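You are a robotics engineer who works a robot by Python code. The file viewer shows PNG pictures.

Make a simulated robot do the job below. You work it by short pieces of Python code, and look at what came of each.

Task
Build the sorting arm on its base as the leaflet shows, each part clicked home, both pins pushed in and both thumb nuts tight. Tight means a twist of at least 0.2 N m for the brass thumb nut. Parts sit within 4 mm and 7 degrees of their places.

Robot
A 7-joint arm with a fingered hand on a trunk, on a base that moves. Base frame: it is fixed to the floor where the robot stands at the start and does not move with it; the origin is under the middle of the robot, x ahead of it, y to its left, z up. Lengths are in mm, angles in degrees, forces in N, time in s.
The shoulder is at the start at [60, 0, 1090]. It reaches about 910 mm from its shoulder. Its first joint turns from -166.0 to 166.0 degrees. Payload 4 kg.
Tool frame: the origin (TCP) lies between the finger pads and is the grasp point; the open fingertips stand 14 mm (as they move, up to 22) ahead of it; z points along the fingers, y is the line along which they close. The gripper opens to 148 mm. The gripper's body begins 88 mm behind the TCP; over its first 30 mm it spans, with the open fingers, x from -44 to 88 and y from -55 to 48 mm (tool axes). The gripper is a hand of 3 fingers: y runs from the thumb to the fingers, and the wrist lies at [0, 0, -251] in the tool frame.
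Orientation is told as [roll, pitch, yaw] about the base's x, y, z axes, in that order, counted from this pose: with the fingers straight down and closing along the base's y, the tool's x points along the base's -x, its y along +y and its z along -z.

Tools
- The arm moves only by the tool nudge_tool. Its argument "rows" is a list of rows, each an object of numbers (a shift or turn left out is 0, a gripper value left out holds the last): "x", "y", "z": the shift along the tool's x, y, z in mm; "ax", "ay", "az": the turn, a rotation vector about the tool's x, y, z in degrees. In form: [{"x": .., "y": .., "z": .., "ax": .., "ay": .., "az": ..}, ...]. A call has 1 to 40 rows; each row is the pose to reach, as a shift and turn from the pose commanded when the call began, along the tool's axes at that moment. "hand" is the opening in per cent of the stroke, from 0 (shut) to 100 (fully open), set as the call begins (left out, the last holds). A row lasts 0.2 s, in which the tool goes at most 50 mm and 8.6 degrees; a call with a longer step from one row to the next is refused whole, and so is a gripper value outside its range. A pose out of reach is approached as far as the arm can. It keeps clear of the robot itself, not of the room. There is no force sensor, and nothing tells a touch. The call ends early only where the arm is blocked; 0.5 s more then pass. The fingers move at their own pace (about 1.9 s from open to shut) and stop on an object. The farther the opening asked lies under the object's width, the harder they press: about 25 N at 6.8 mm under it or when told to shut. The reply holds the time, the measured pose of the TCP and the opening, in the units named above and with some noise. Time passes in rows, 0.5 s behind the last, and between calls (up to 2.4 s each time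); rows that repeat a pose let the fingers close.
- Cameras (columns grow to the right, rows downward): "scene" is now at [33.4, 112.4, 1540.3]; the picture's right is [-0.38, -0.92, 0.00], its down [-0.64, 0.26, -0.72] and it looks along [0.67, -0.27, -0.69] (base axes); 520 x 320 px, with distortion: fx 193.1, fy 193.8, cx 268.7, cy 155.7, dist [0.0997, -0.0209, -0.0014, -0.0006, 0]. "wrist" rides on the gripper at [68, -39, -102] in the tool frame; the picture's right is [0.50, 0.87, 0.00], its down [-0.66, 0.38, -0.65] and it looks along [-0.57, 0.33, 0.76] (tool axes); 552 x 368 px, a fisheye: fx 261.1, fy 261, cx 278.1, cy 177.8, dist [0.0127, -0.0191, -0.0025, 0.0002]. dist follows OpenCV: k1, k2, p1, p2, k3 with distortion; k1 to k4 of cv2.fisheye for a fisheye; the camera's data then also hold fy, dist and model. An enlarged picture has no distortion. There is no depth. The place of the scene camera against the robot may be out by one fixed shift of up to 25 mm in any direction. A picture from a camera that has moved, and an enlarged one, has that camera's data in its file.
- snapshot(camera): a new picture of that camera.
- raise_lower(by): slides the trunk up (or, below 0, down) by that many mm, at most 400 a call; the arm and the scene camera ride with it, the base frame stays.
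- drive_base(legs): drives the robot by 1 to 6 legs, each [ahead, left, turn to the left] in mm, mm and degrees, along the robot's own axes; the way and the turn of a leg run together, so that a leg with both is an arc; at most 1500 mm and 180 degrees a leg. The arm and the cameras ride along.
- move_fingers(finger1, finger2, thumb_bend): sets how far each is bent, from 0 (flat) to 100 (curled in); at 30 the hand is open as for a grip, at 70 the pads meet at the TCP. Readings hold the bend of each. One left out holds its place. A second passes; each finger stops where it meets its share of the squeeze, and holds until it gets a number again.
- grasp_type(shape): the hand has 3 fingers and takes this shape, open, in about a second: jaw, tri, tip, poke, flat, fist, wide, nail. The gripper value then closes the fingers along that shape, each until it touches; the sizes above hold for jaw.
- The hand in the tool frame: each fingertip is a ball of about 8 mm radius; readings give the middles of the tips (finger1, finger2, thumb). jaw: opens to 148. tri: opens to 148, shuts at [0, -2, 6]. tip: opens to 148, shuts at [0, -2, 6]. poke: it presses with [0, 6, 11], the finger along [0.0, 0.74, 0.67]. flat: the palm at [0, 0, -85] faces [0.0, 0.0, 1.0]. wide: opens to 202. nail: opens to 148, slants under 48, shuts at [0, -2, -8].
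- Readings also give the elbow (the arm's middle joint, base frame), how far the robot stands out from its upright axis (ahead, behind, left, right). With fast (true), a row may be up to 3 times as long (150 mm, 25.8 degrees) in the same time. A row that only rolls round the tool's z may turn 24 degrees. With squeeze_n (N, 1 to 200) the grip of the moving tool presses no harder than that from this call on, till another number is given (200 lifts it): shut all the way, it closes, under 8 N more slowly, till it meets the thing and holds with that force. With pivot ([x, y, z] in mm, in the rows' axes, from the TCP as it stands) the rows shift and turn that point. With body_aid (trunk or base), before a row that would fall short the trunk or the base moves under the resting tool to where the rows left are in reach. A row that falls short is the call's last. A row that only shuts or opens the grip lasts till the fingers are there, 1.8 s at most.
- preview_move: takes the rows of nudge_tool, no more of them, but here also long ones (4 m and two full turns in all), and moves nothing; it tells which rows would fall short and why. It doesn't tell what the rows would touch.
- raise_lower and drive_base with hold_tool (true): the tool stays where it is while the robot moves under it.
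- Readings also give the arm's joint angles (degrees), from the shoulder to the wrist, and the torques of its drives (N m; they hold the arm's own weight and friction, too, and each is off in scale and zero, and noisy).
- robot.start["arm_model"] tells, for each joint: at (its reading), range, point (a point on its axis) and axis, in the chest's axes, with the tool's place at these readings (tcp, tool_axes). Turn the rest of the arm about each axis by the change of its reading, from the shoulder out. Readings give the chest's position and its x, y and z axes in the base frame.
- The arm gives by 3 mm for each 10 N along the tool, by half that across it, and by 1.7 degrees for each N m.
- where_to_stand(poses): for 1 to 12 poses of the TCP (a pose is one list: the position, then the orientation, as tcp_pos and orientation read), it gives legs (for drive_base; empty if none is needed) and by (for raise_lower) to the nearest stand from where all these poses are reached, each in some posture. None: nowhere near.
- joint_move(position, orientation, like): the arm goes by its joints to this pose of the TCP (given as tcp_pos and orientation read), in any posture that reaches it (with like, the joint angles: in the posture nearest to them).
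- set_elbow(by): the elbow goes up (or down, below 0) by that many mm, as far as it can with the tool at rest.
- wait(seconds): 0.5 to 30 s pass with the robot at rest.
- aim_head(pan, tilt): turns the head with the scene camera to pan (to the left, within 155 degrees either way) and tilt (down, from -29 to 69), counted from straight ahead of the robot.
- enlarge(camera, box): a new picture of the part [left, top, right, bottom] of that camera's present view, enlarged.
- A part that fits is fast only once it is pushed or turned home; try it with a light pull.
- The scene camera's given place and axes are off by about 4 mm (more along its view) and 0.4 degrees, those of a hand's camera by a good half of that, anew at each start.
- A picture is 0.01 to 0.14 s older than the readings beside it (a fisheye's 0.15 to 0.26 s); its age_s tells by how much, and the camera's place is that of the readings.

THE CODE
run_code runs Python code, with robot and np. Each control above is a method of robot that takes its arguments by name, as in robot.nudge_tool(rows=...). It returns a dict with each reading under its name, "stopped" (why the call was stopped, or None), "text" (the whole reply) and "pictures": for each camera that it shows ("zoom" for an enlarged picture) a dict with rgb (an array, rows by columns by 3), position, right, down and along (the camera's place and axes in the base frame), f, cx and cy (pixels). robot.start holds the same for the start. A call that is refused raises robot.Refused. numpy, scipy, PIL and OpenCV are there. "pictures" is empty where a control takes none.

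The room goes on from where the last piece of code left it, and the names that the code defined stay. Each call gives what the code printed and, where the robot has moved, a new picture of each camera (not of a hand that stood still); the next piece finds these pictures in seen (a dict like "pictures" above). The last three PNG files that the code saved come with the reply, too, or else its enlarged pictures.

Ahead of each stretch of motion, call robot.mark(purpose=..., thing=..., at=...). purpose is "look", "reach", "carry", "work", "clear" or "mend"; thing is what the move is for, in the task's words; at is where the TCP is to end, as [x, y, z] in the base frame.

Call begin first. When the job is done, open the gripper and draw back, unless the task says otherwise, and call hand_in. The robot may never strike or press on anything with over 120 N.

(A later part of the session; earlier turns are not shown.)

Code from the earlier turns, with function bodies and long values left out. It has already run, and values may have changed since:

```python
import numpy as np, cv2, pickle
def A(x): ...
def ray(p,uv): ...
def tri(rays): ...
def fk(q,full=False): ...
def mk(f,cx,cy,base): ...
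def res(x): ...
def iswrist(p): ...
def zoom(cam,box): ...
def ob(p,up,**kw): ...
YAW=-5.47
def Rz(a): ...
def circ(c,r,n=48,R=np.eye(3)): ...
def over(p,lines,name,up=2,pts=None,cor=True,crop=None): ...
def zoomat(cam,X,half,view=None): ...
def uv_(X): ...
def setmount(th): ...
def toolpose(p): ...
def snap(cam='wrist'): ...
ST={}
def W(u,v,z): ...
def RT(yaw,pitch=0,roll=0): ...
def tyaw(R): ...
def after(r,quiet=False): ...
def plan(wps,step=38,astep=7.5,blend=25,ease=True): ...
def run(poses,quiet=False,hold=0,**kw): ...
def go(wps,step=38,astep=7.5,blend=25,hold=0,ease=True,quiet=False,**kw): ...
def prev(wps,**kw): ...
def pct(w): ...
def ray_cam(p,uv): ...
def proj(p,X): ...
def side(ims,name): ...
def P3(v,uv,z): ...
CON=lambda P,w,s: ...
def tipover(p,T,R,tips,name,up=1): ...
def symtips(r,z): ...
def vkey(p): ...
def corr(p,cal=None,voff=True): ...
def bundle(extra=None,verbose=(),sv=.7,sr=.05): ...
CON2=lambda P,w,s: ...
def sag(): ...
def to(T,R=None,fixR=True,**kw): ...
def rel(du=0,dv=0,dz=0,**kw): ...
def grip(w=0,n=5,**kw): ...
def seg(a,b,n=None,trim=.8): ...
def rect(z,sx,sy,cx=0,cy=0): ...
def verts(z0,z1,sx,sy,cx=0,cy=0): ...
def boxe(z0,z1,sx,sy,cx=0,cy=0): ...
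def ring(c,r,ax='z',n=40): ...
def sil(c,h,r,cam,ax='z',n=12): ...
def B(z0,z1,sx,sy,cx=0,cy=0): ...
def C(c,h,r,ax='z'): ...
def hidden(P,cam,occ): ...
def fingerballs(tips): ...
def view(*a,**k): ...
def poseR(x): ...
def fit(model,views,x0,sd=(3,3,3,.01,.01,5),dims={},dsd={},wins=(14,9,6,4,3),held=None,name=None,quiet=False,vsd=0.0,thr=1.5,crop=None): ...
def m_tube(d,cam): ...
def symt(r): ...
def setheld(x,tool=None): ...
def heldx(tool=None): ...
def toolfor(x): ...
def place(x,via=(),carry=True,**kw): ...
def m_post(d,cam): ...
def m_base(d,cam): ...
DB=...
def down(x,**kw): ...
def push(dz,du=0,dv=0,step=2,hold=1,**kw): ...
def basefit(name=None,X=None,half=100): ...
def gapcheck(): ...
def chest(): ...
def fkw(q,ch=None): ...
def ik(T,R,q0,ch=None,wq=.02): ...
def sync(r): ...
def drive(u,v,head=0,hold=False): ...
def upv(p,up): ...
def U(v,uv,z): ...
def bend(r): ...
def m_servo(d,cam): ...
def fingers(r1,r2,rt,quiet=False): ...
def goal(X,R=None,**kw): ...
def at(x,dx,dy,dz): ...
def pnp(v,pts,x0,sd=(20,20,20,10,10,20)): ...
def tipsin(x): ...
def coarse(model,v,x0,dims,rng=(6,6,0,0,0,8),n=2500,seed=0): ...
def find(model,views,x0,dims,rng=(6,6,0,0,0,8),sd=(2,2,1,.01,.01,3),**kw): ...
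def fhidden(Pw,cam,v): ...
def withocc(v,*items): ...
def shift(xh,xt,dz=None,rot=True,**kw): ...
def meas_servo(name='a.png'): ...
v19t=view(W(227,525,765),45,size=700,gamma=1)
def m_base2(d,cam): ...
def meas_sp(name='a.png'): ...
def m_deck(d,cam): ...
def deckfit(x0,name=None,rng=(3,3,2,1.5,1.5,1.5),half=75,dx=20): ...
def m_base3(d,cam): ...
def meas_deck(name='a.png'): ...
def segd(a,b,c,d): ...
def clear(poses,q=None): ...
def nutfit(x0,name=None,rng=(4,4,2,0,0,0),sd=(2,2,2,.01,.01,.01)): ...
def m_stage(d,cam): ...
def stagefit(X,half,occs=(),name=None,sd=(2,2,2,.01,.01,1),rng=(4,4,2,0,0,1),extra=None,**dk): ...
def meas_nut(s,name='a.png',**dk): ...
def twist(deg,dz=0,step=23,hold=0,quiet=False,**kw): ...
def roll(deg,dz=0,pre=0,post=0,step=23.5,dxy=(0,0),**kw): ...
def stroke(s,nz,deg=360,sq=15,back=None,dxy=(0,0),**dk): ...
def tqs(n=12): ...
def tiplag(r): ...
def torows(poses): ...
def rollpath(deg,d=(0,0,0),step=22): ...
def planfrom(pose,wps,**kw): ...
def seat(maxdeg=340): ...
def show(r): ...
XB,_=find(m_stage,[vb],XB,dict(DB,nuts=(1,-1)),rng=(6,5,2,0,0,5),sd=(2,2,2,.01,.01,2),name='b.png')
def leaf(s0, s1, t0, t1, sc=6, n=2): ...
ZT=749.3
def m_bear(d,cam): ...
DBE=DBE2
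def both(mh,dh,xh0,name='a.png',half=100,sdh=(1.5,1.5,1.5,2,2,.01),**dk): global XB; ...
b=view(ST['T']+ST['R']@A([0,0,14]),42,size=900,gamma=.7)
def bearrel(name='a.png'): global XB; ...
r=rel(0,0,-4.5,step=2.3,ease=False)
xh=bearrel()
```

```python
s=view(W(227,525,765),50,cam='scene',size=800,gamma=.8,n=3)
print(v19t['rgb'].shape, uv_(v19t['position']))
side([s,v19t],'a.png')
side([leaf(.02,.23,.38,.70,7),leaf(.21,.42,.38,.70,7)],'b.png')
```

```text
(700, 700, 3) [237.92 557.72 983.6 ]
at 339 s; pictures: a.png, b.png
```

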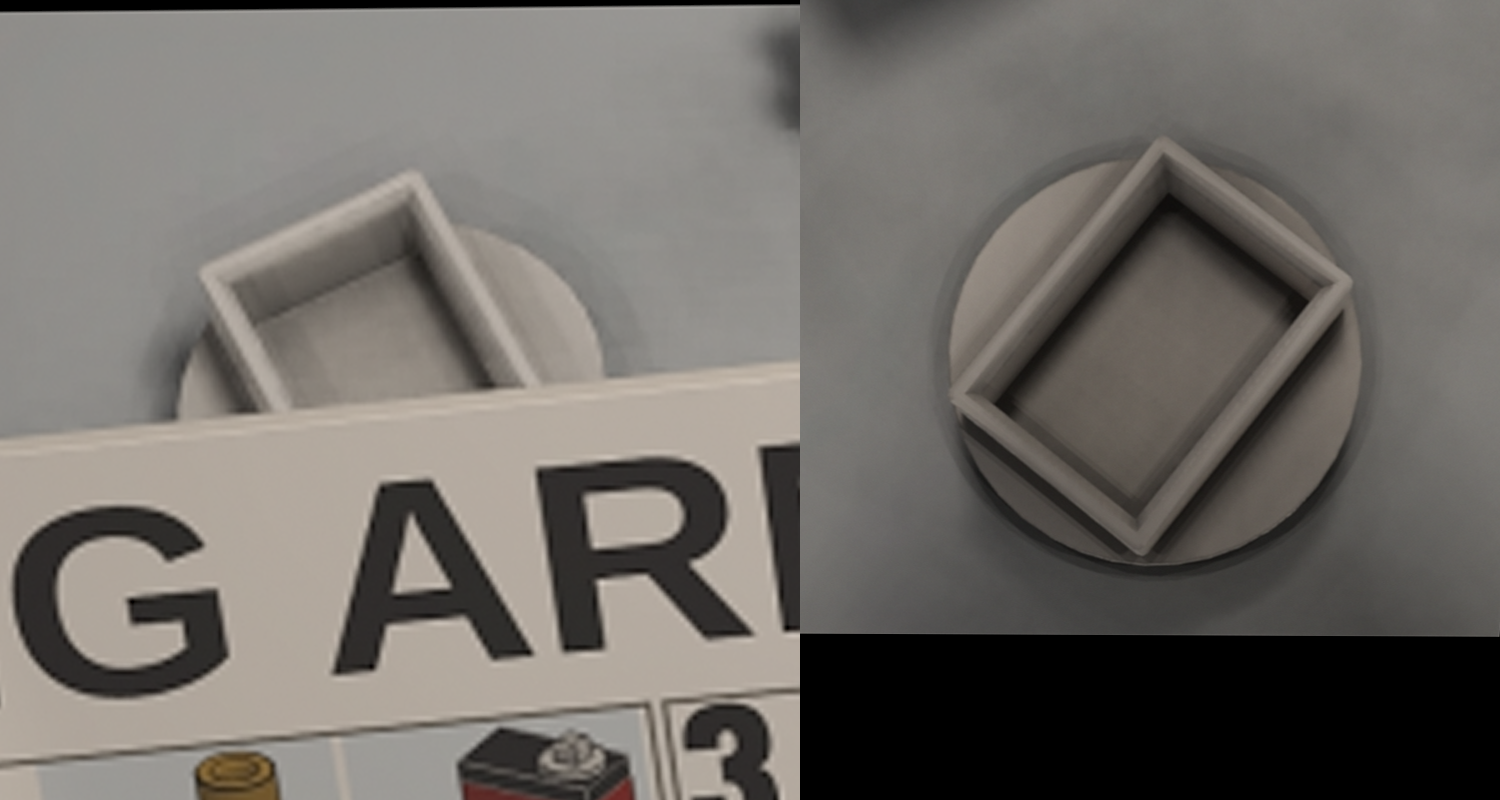

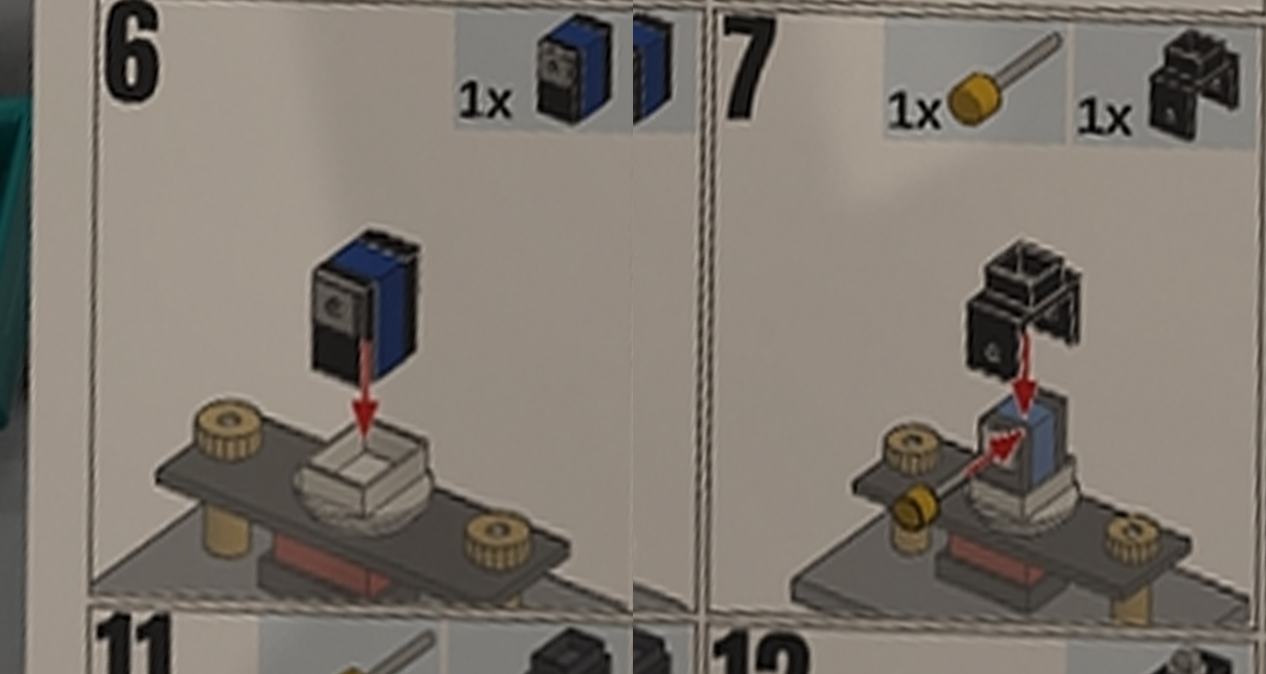

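```python
def pocket(z0,z1,L,Wd,t,floor=None,cx=0,cy=0):
    """open box: outer L x Wd from z0 to z1, walls t"""
    E=rect(z1,L,Wd,cx,cy)+rect(z1,L-2*t,Wd-2*t,cx,cy)+rect(z0,L,Wd,cx,cy)+verts(z0,z1,L,Wd,cx,cy)
    if floor is not None: E+=rect(floor,L-2*t-1.4,Wd-2*t-1.4,cx,cy)
    occ=[B(z0,z1,L,t,cx,cy+s*(Wd-t)/2) for s in(-1,1)]+[B(z0,z1,t,Wd,cx+s*(L-t)/2,cy) for s in(-1,1)]
    return E,occ
def m_turn(d,cam):
    E,occ=pocket(d['Hd'],d['H'],d['L'],d['W'],d['t'],d['Hd'])
    E+=ring((0,0,d['Hd']),d['R'],n=60)+ring((0,0,d['Hd']-d['td']),d['R'],n=60)
    return E,occ+[C((0,0,d['Hd']-d['td']),d['td'],d['R']),C((0,0,0),d['Hd']-d['td'],12.3)]
zt=ZT+28
c4=[U(v19t,p,zt) for p in [(362,137),(553,281),(341,555),(149,398)]]
print(A(c4),np.mean(c4,0),[np.linalg.norm(c4[i]-c4[(i+1)%4]) for i in range(4)],np.degrees(np.arctan2(*(c4[1]-c4[2])[1::-1])))
cs=[U(s,p,zt) for p in [(415,170),(198,272)]];print(cs)
for a_,b_ in (((415,170),(362,137)),((415,170),(553,281)),((415,170),(341,555)),((415,170),(149,398)),((198,272),(362,137)),((198,272),(553,281)),((198,272),(341,555)),((198,272),(149,398))):
    X,e=tri([ray(corr(s),a_),ray(corr(v19t),b_)])
    if e[0]<3: print(a_,b_,uv_(X),e)
```

```text
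[[213.88 505.62 777.3 ]
 [202.63 533.45 777.3 ]
 [241.98 549.67 777.3 ]
 [252.99 521.26 777.3 ]] [227.87 527.5  777.3 ] [np.float64(30.015930993388938), np.float64(42.55476002620472), np.float64(30.468567452630555), np.float64(42.12094456255456)] -157.59320467325608
[array([252.87, 519.97, 777.3 ]), array([241.46, 547.98, 777.3 ])]
(415, 170) (362, 137) [220.05 516.34 822.44] [1.4621374165092211, 1.4621374165092043]
(415, 170) (149, 398) [253.29 520.55 776.29] [0.5505054915989996, 0.550505491598947]
(198, 272) (553, 281) [210.37 540.55 822.5 ] [0.9722149701073268, 0.9722149701073354]
(198, 272) (341, 555) [242.2  548.88 775.89] [0.735355311933016, 0.7353553119330294]
at 339 s; pictures: none, as the robot has not moved
```

```python
DT=dict(H=27.,Hd=14.5,td=4.,R=26.,L=42.3,W=30.2,t=2.6)
xt,DT=fit(m_turn,[v19t],[228,527.3,ZT,0,0,22.4],sd=(2,2,.01,.01,.01,2),dims=DT,dsd=dict(Hd=2,R=1,L=1,W=1,t=.5),name='b.png')
robot.mark(purpose='clear',thing='bearing',at=[float(x) for x in W(-17,-14,860)])
p=at(xt,-2.9,0,0);yw=xt[5]+180-30-360
wps=[(W(-17,-15,862),RT(-98)),(W(130,50,885),RT(-120)),(W(205,170,890),RT(-140)),(W(228,420,885),RT(-175)),(W(p[0],p[1],865),RT(yw)),(W(p[0],p[1],822),RT(yw))]
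ps=plan(wps,step=42);clear(ps);print(len(ps))
robot.mark(purpose='reach',thing='turntable',at=[float(x) for x in W(p[0],p[1],777)])
r=run(ps[:3]);r=run(ps[3:],hold=1,hand=pct(50))
b=view(W(*at(xt,0,0,18)),45,size=900,gamma=.8)
xt,DT2=find(m_turn,[b,v19t],xt,DT,rng=(4,4,0,0,0,3),sd=(3,3,2,.01,.01,2),dsd=dict(Hd=2,td=1,R=1,L=1,W=1,t=.5),name='a.png',vsd=.7)
```

```text
fit [227.86 527.05 749.3    0.     0.    21.43] +- [0.04 0.05 0.01 0.01 0.01 0.16] {'Hd': 13.32, 'R': 27.12, 'L': 42.99, 'W': 30.75, 't': 2.88} n [252] rms 0.69
gaps {'fore': 103, 'upper': 217, 'hand': 101, 'fing': 89, 'cam': 75} q end [-40.  62. -24.  80.  31.  45. 104.]
20
t340 uvz [ 22.81   3.13 868.92] rpy [   0.31   -0.09 -103.4 ] err [3.65 2.14 1.27] [-0.16 -0.28  0.01] w 35.3 q [ 42  38  -3 116   4  26 -35] elb [ -96  131 1395] chest z 1151.1
t345 uvz [229.38 526.09 821.9 ] rpy [  0.09   0.14 171.36] err [ 4.23  0.09 -0.1 ] [-0.11 -0.12 -0.07] w 49.4 q [-41  62 -25  79  32  46 104] elb [ -22  483 1278] chest z 1150.2
fit [227.69 524.3  748.8   -0.     0.    21.55] +- [0.59 0.55 1.32 0.01 0.01 0.12] {'Hd': 14.12, 'td': 3.78, 'R': 26.75, 'L': 42.39, 'W': 30.48, 't': 2.23} n [238, 195] rms 0.7 voff [ 0.5   0.4   0.73 -0.49 -0.41 -0.79]
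at 345 s; pictures: scene, wrist, b.png, a.png
```

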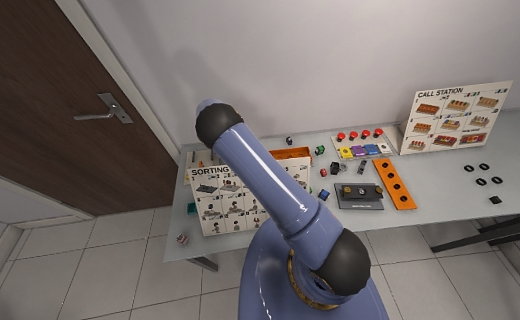

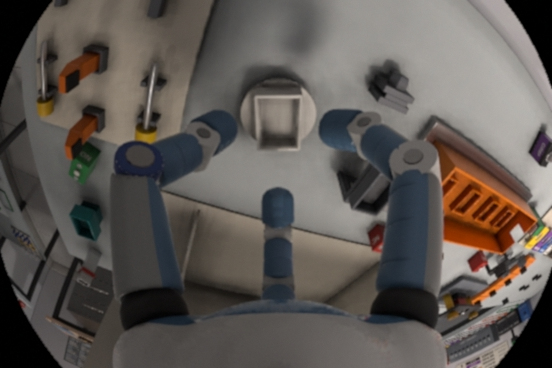

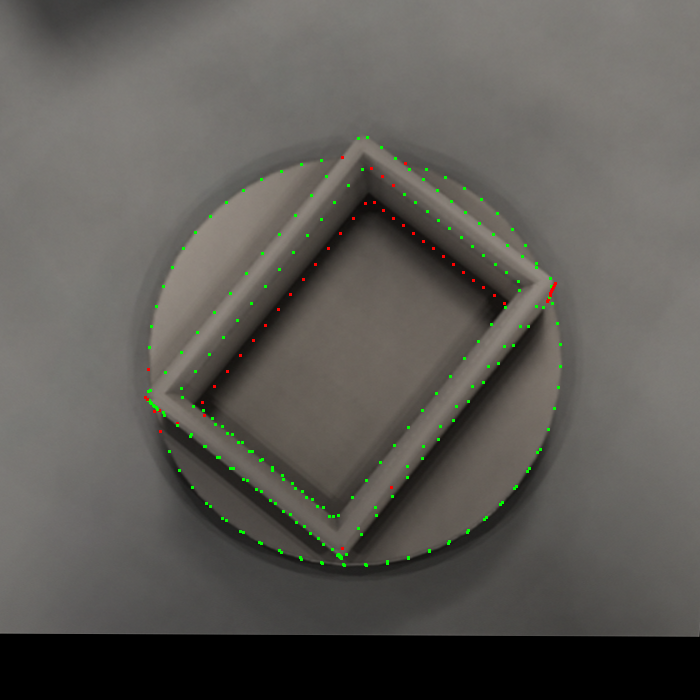

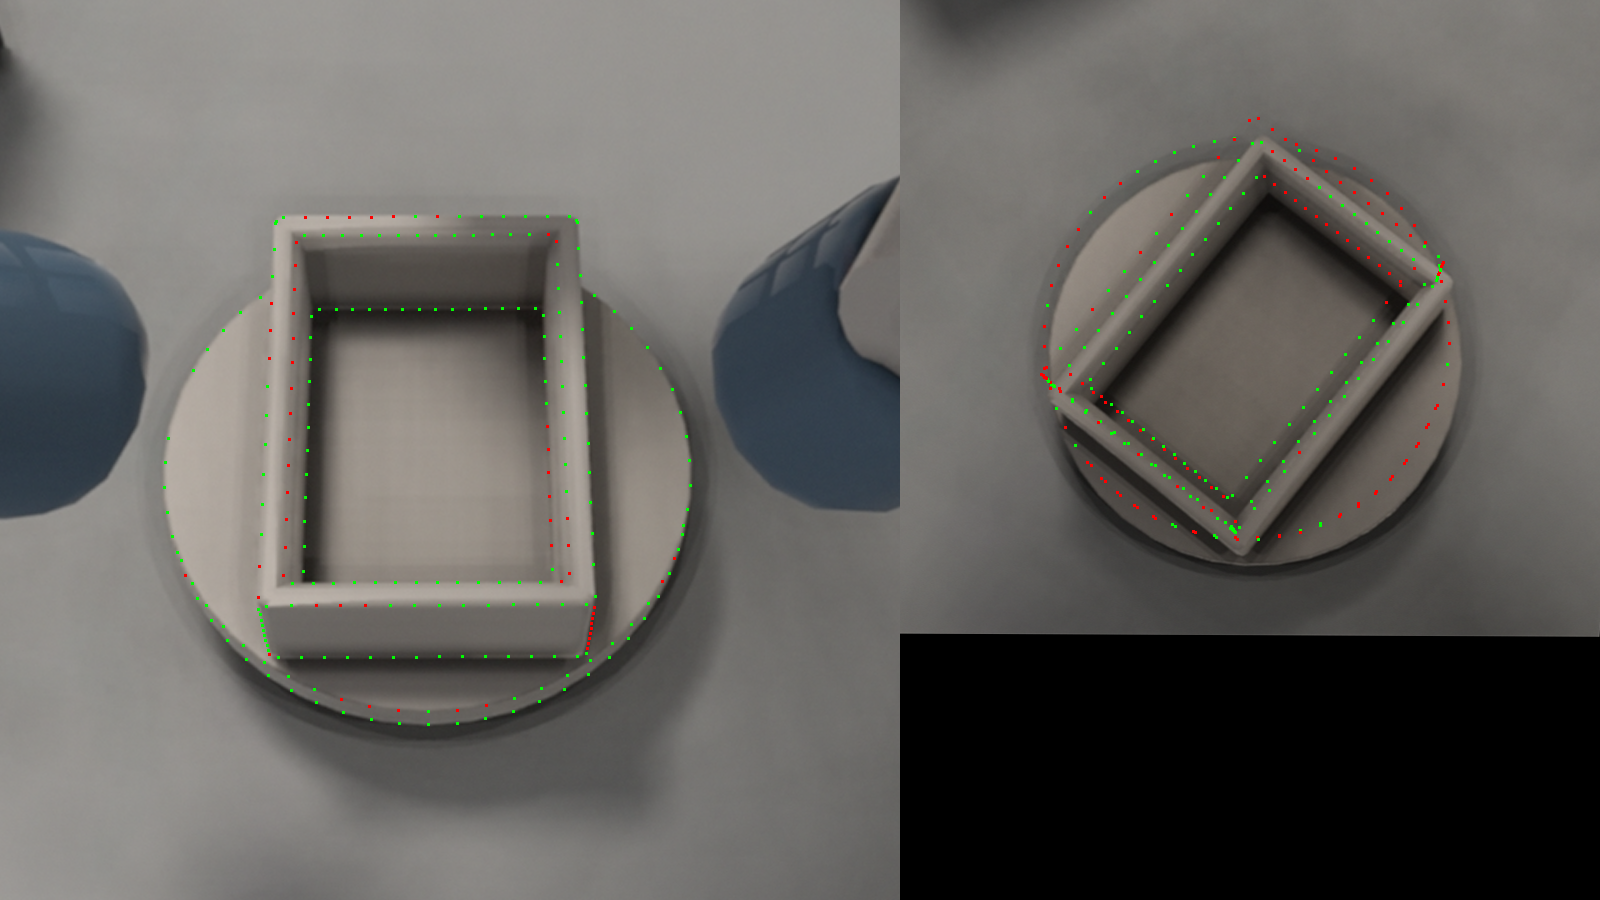

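```python
vt1=b
xt,DT=fit(m_turn,[b],xt,dims=DT2,sd=(3,3,1,.01,.01,2),dsd=dict(Hd=1,td=1,R=.3,L=.5,W=.5,t=.5))
p=at(xt,-2.9,0,DT['Hd']+13.6)
r=goal(p,RT(xt[5]+150),step=25,hold=1)
b=view(W(*at(xt,0,0,18)),45,size=900,gamma=.8)
xt,DT2=find(m_turn,[b,vt1],xt,DT,rng=(3,3,2,0,0,2),sd=(3,3,3,.01,.01,2),dsd=dict(Hd=1,td=1,R=.7,L=.7,W=.7,t=.5),name='b.png',vsd=.8)
xt,_=fit(m_turn,[b],xt,dims=DT2,sd=(3,3,3,.01,.01,2),name='a.png')
print(tipsin(xt),tyaw(ST['R']))
```

```text
fit [227.89 524.65 749.15  -0.     0.    21.46] +- [0.38 0.16 0.74 0.01 0.01 0.14] {'Hd': 13.83, 'td': 3.62, 'R': 26.84, 'L': 42.53, 'W': 30.52, 't': 2.13} n [240] rms 0.73
t346 uvz [224.79 524.69 776.89] rpy [  0.02   0.27 171.45] err [3.82 1.2  0.21] [-0.06 -0.27 -0.02] w 49.4 q [-40  67 -23  78  33  41 103] elb [ -12  482 1247] chest z 1150.2
fit [228.89 525.34 748.4   -0.     0.    21.65] +- [0.88 0.62 1.31 0.01 0.01 0.13] {'Hd': 13.84, 'td': 3.68, 'R': 26.71, 'L': 42.5, 'W': 30.33, 't': 1.86} n [219, 182] rms 0.81 voff [ 0.1   0.24  0.29 -0.08 -0.25 -0.26]
fit [228.98 525.6  748.72  -0.     0.    21.53] +- [0.09 0.05 0.16 0.01 0.01 0.16] {} n [221] rms 0.78
[[ 12.56 -26.84  23.02]
 [-37.63   1.43  22.24]
 [ 12.63  28.94  22.67]] [  0.02   0.27 171.45]
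at 346 s; pictures: scene, wrist, b.png, a.png
```

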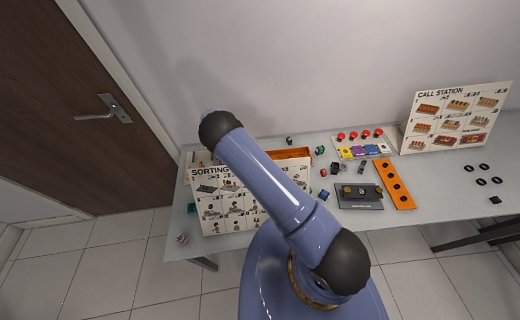

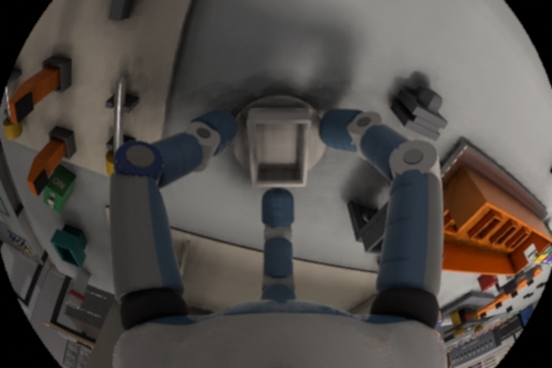

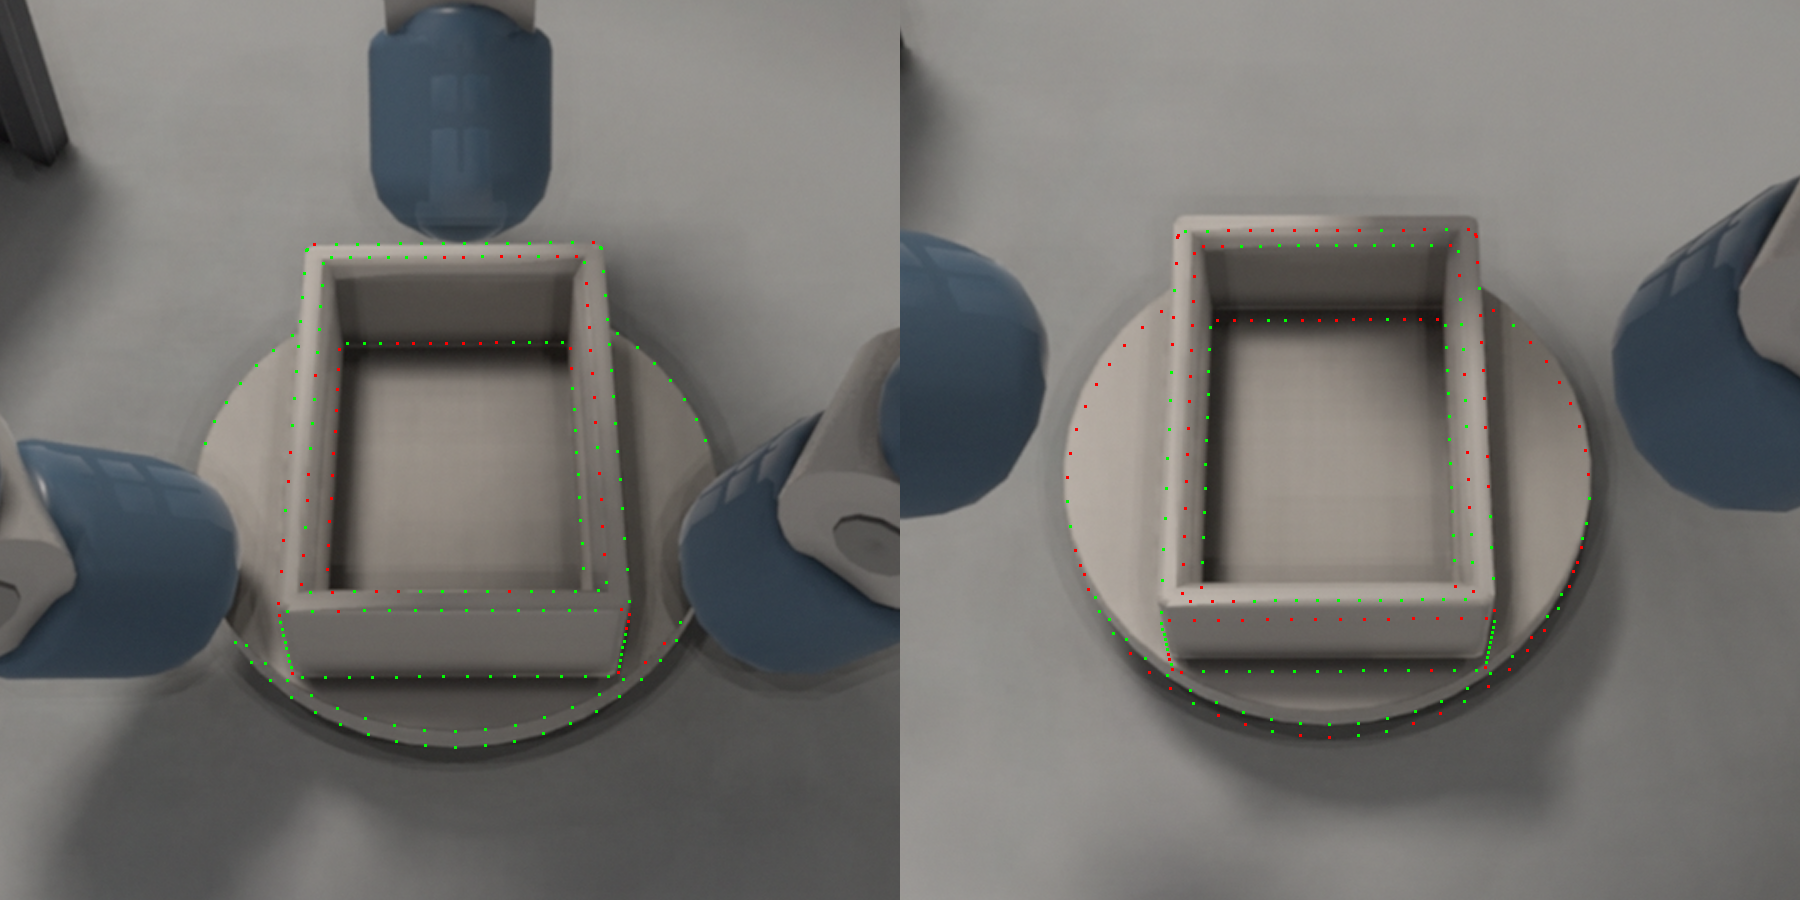

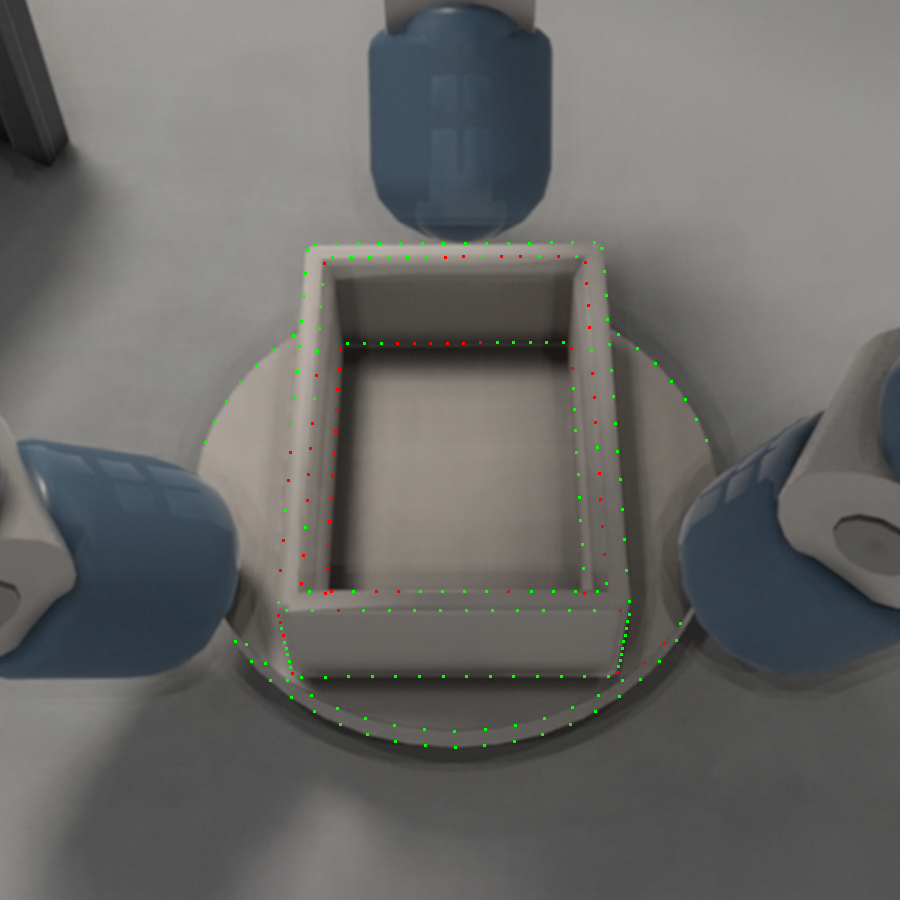

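```python
DT=DT2
d=Rz(xt[5])@A([1.1,-1.0,-1.3])
r=rel(*d,hold=5,hand=pct(22),squeeze_n=15);print(tiplag(r),r['fingertips'])
b=view(ST['T']+ST['R']@A([0,0,10]),45,size=900,gamma=.8)
xh,_=find(m_turn,[b],xt,DT,rng=(3,3,1,0,0,4),sd=(3,3,3,3,3,3),name='a.png')
print(tipsin(xh))
```

```text
t348 uvz [226.39 524.32 776.85] rpy [ -0.1    0.41 171.35] err [4.03 1.36 1.47] [ 0.04 -0.42 -0.11] w 35.7 q [-40  67 -23  78  33  41 103] elb [ -11  488 1250] chest z 1150.1
(array([2., 2., 1.]), array([27.6, 26.3, 25.4])) [[23.4, 14.6, 6.5], [-23.1, 12.5, 5.4], [0.4, -25.4, 5.5]]
fit [228.49 525.47 749.39   0.31   0.04  22.8 ] +- [0.15 0.11 0.18 0.26 0.22 0.15] {} n [211] rms 0.76
[[ 10.05 -24.81  21.22]
 [-28.53   1.24  21.91]
 [ 11.29  21.32  21.88]]
at 347 s; pictures: scene, wrist, a.png
```

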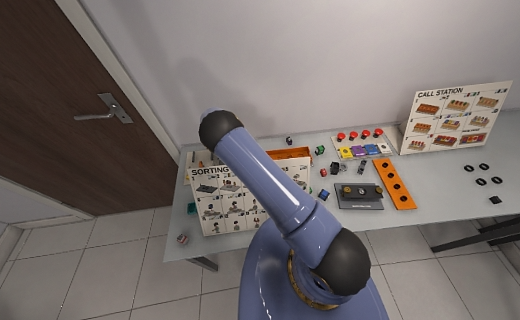

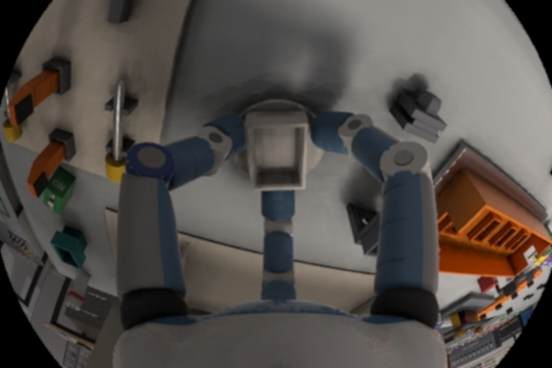

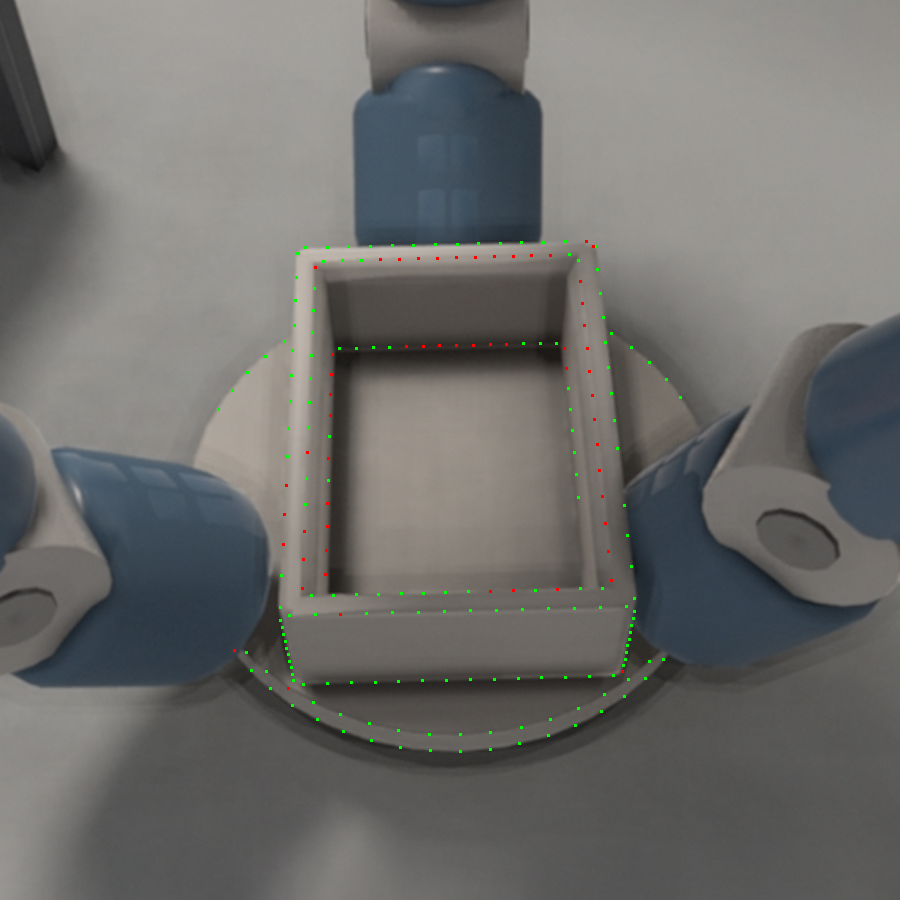

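```python
print(r['joint torques'],r['bend'])
r=rel(0,0,0.8,hold=3,hand=pct(22),squeeze_n=15);print(tiplag(r),r['fingertips'],r['joint torques'],r['bend'])
b=view(ST['T']+ST['R']@A([0,0,10]),45,size=900,gamma=.8)
xh,_=find(m_turn,[b],xh,DT,rng=(3,3,1,0,0,4),sd=(3,3,3,3,3,3),name='a.png')
print(tipsin(xh))
```

```text
[0.07, -16.44, -1.65, -2.61, -0.12, 0.12, 0.0] [59.0, 60.0, 60.0]
t348 uvz [226.23 524.5  776.8 ] rpy [ -0.05   0.4  171.36] err [3.88 1.54 0.62] [-0.01 -0.4  -0.1 ] w 36.2 q [-40  67 -23  78  33  41 103] elb [ -11  488 1250] chest z 1150.1
(array([-1.,  2.,  1.]), array([28.4, 26.3, 25.4])) [[24.9, 13.7, 6.3], [-23.1, 12.5, 5.4], [0.4, -25.4, 5.5]] [0.05, -16.74, -2.08, -2.32, -0.14, 0.02, 0.01] [59.0, 60.0, 60.0]
fit [228.39 525.4  749.36   0.38   0.03  23.07] +- [0.15 0.11 0.18 0.25 0.21 0.16] {} n [211] rms 0.76
[[ 11.73 -24.61  21.43]
 [-28.48   1.65  21.92]
 [ 11.44  21.54  21.8 ]]
at 348 s; pictures: scene, wrist, a.png
```

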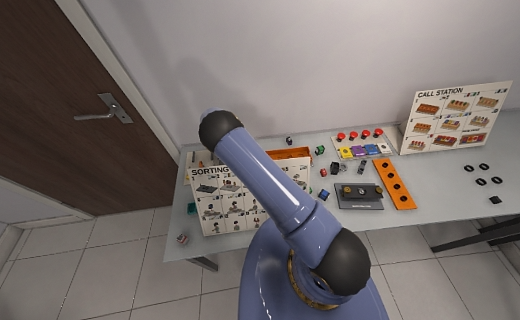

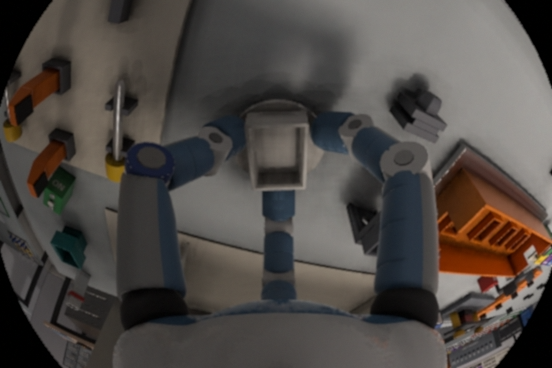

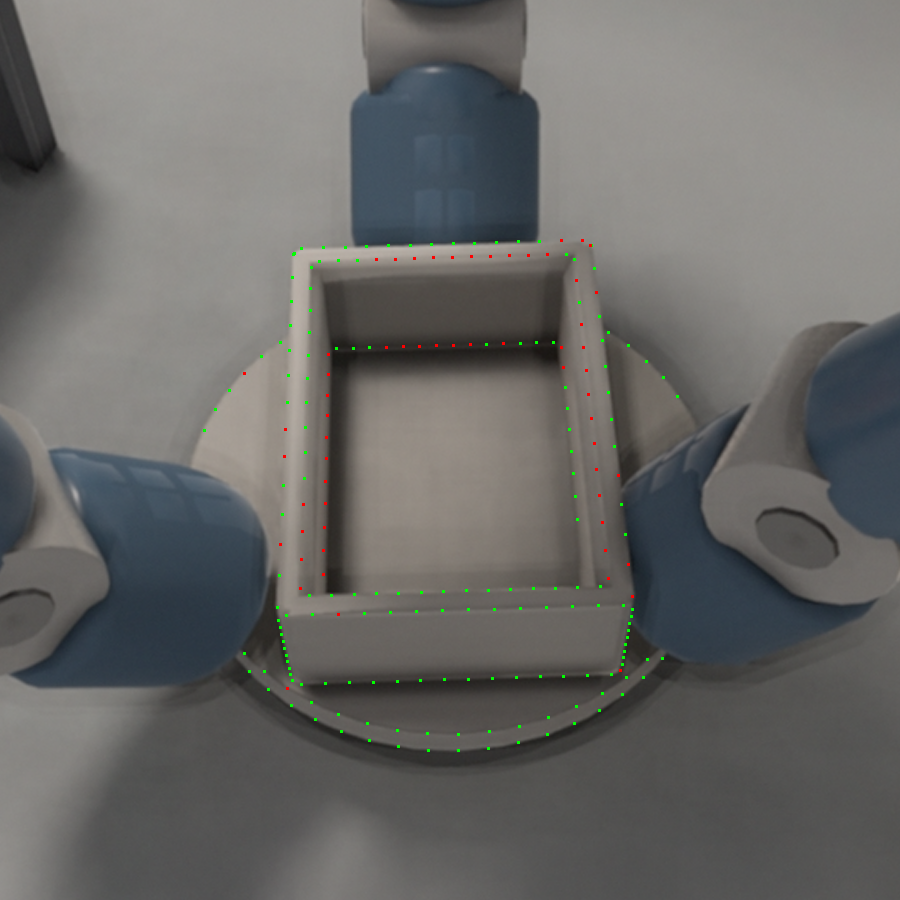

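```python
r=rel(0,0,2.0,hold=1,hand=pct(46))
b=view(ST['T']+ST['R']@A([0,0,10]),45,size=900,gamma=.8)
xt,_=find(m_turn,[b],xh,DT,rng=(3,3,1,0,0,4),sd=(3,3,3,.01,.01,3),name='a.png');t=tipsin(xt);print(t,r['joint torques'])
c_=(ST['T']-W(*xt[:3]))@poseR(xt);print(c_)
d=Rz(xt[5])@A([(-2.9-c_[0])*.7,-c_[1]*.7,np.clip(23.6-t[:,2].mean(),-1,1.5)])
r=go([(ST['cT']+Rz(YAW)@d,RT(xt[5]+150))],hold=4,hand=pct(22),squeeze_n=15);print(tiplag(r),r['fingertips'],r['joint torques'])
b=view(ST['T']+ST['R']@A([0,0,10]),45,size=900,gamma=.8)
xh,_=find(m_turn,[b],xt,DT,rng=(3,3,1,0,0,4),sd=(3,3,3,3,3,3),name='a.png')
print(tipsin(xh))
```

```text
t349 uvz [225.32 523.35 778.69] rpy [  0.08   0.22 171.46] err [2.96 0.38 0.5 ] [-0.11 -0.21 -0.01] w 47.7 q [-40  67 -23  78  33  41 103] elb [ -11  484 1253] chest z 1150.1
fit [227.49 525.01 751.53   0.38   0.03  22.19] +- [0.09 0.05 0.16 0.01 0.01 0.16] {} n [219] rms 0.85
[[ 11.82 -28.24  21.74]
 [-33.84  -0.75  21.15]
 [ 13.33  26.93  20.12]] [-0.49, -19.72, -2.35, -4.37, 0.07, -0.04, 0.03]
[-2.58 -0.55 27.17]
t350 uvz [225.14 524.19 779.08] rpy [  0.09   0.24 171.92] err [ 3.13  0.96 -0.6 ] [-0.13 -0.22 -0.27] w 37.2 q [-40  67 -23  78  33  41 102] elb [ -13  488 1253] chest z 1150.1
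(array([-0.,  1., -1.]), array([26.7, 25.5, 26. ])) [[23.1, 13.3, 6.5], [-22.2, 12.5, 6.4], [-0.3, -26.0, 6.9]] [-0.2, -20.1, -2.32, -3.96, 0.03, -0.03, 0.03]
fit [225.97 525.73 751.26   0.68   1.16  22.36] +- [0.15 0.11 0.18 0.26 0.23 0.16] {} n [212] rms 0.81
[[ 11.53 -23.89  22.06]
 [-27.11  -0.26  20.98]
 [ 11.28  21.83  20.64]]
at 351 s; pictures: scene, wrist, a.png
```

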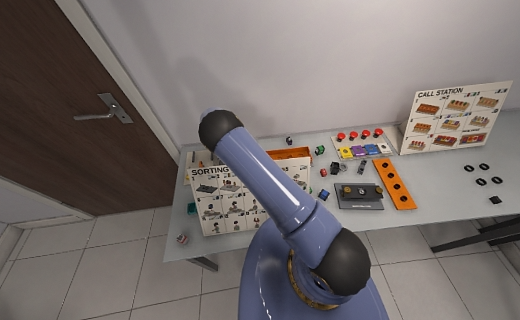

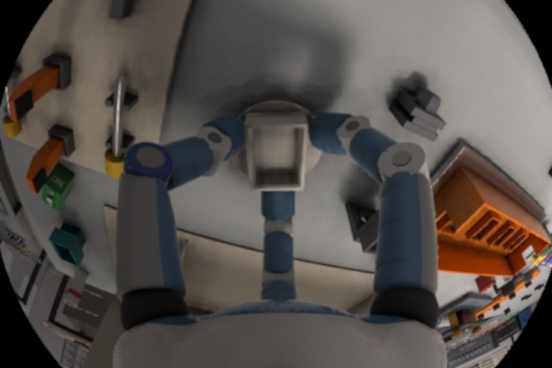

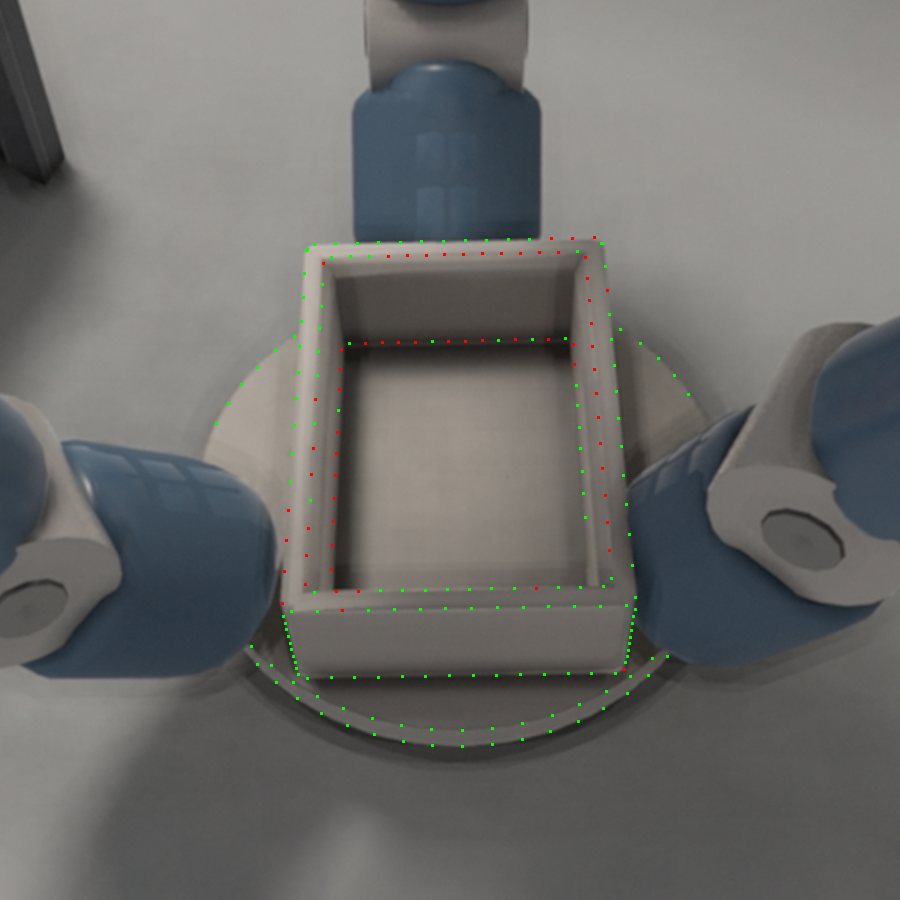

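```python
setheld(xh)
robot.mark(purpose='carry',thing='turntable',at=[float(x) for x in W(XB[0],XB[1],832)])
r=rel(0,0,25,step=13,hold=1);print(tiplag(r),r['fingertips'],r['joint torques'])
b=view(ST['T']+ST['R']@A([0,0,10]),45,size=900,gamma=.8)
xh,_=find(m_turn,[b],heldx(),DT,rng=(3,3,2,2,2,4),sd=(3,3,3,3,3,3),name='a.png')
print(tipsin(xh))
```

```text
held [ 0.49 -1.68 27.82]
t352 uvz [224.77 523.49 804.98] rpy [ -0.06   0.24 171.94] err [2.77 0.26 0.3 ] [ 0.03 -0.24 -0.24] w 37.1 q [-40  64 -24  80  32  43 103] elb [ -16  483 1273] chest z 1150.1
(array([-0.,  1., -1.]), array([26.7, 25.5, 26. ])) [[23.1, 13.3, 6.5], [-22.2, 12.5, 6.4], [-0.3, -26.0, 6.9]] [-0.57, -19.93, -2.7, -4.31, -0.02, 0.01, 0.06]
fit [225.55 525.22 777.08   1.01   1.33  22.26] +- [0.15 0.11 0.17 0.26 0.21 0.15] {} n [211] rms 0.79
[[ 11.56 -23.91  22.26]
 [-27.13  -0.38  21.01]
 [ 11.21  21.8   20.65]]
at 352 s; pictures: scene, wrist, a.png
```

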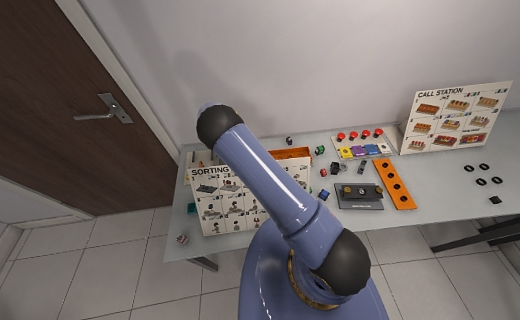

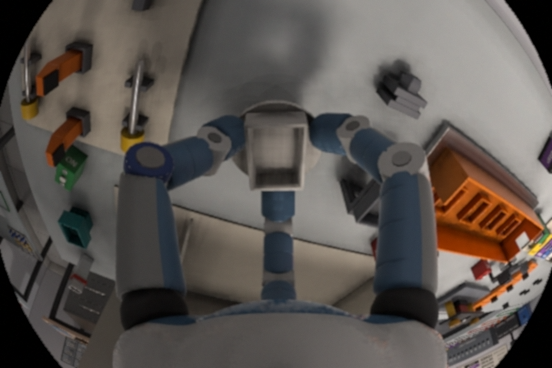

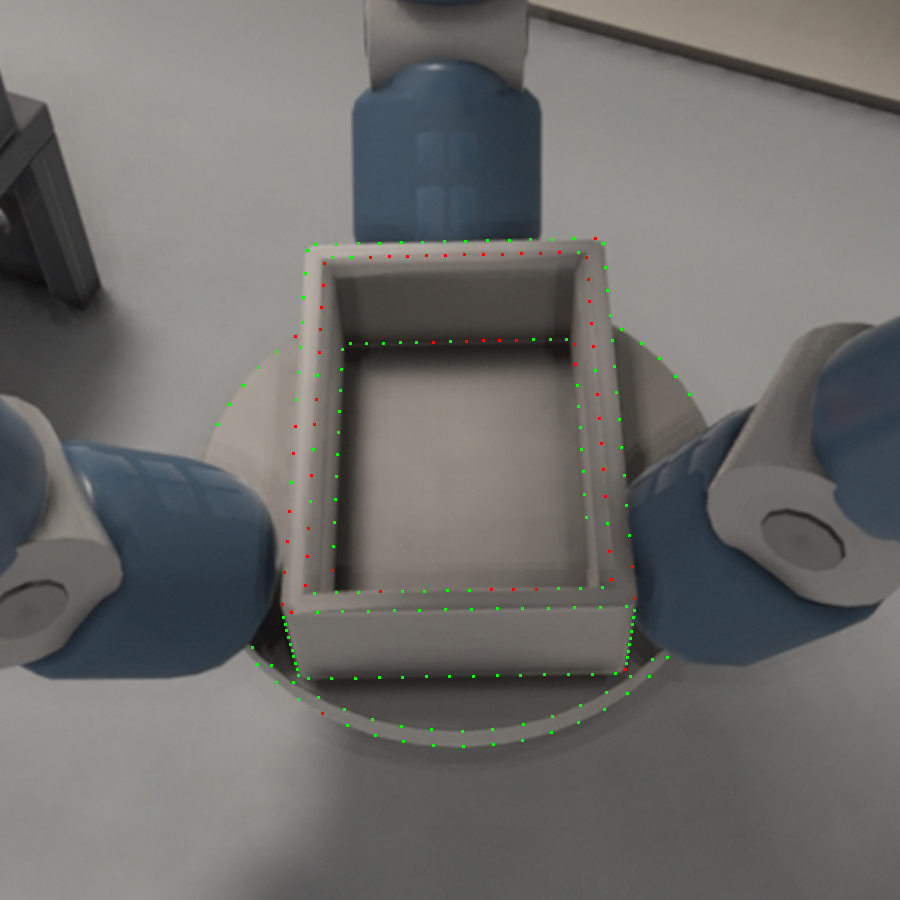

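```python
setheld(xh)
xg=A([XB[0]-1.5,XB[1]-1.5,XB[2]+58,0,0,XB[5]]);Tg,Rg=toolfor(xg)
wps=[(W(225,521,868),RT(171)),(W(228,420,888),RT(166)),(W(205,170,890),RT(155)),(W(130,50,888),RT(148)),(Tg+[0,0,28],Rg),(Tg,Rg)]
ps=plan(wps,step=40);clear(ps);r=run(ps,hold=2)
xh=both(m_turn,DT,heldx(),sdh=(1.5,1.5,1.5,2,2,2),bearing=True)
```

```text
held [ 0.41 -1.8  27.9 ]
gaps {'fore': 101, 'upper': 217, 'hand': 101, 'fing': 89, 'cam': 210} q end [ 29.  42. -25. 121.  42.  24.  41.]
t356 uvz [-17.64 -14.45 848.01] rpy [  0.92   1.84 141.48] err [ 1.17 -0.38 -0.52] [-0.22 -0.02  0.08] w 37.1 q [ 29  42 -25 120  43  24  41] elb [ -55  156 1378] chest z 1150.7
fit [-15.52 -14.49 819.99  -0.25   0.05  -8.27] +- [0.14 0.1  0.17 0.25 0.17 0.14] {} n [220] rms 0.79
fit [-14.03 -12.95 762.99  -0.    -0.    -8.22] +- [0.08 0.1  0.18 0.01 0.01 0.09] {} n [116, 19] rms 0.57
held-base [-1.25 -1.73 57.  ] rot [-0.25  0.05 -0.05]
at 356 s; pictures: scene, wrist, a.png
```

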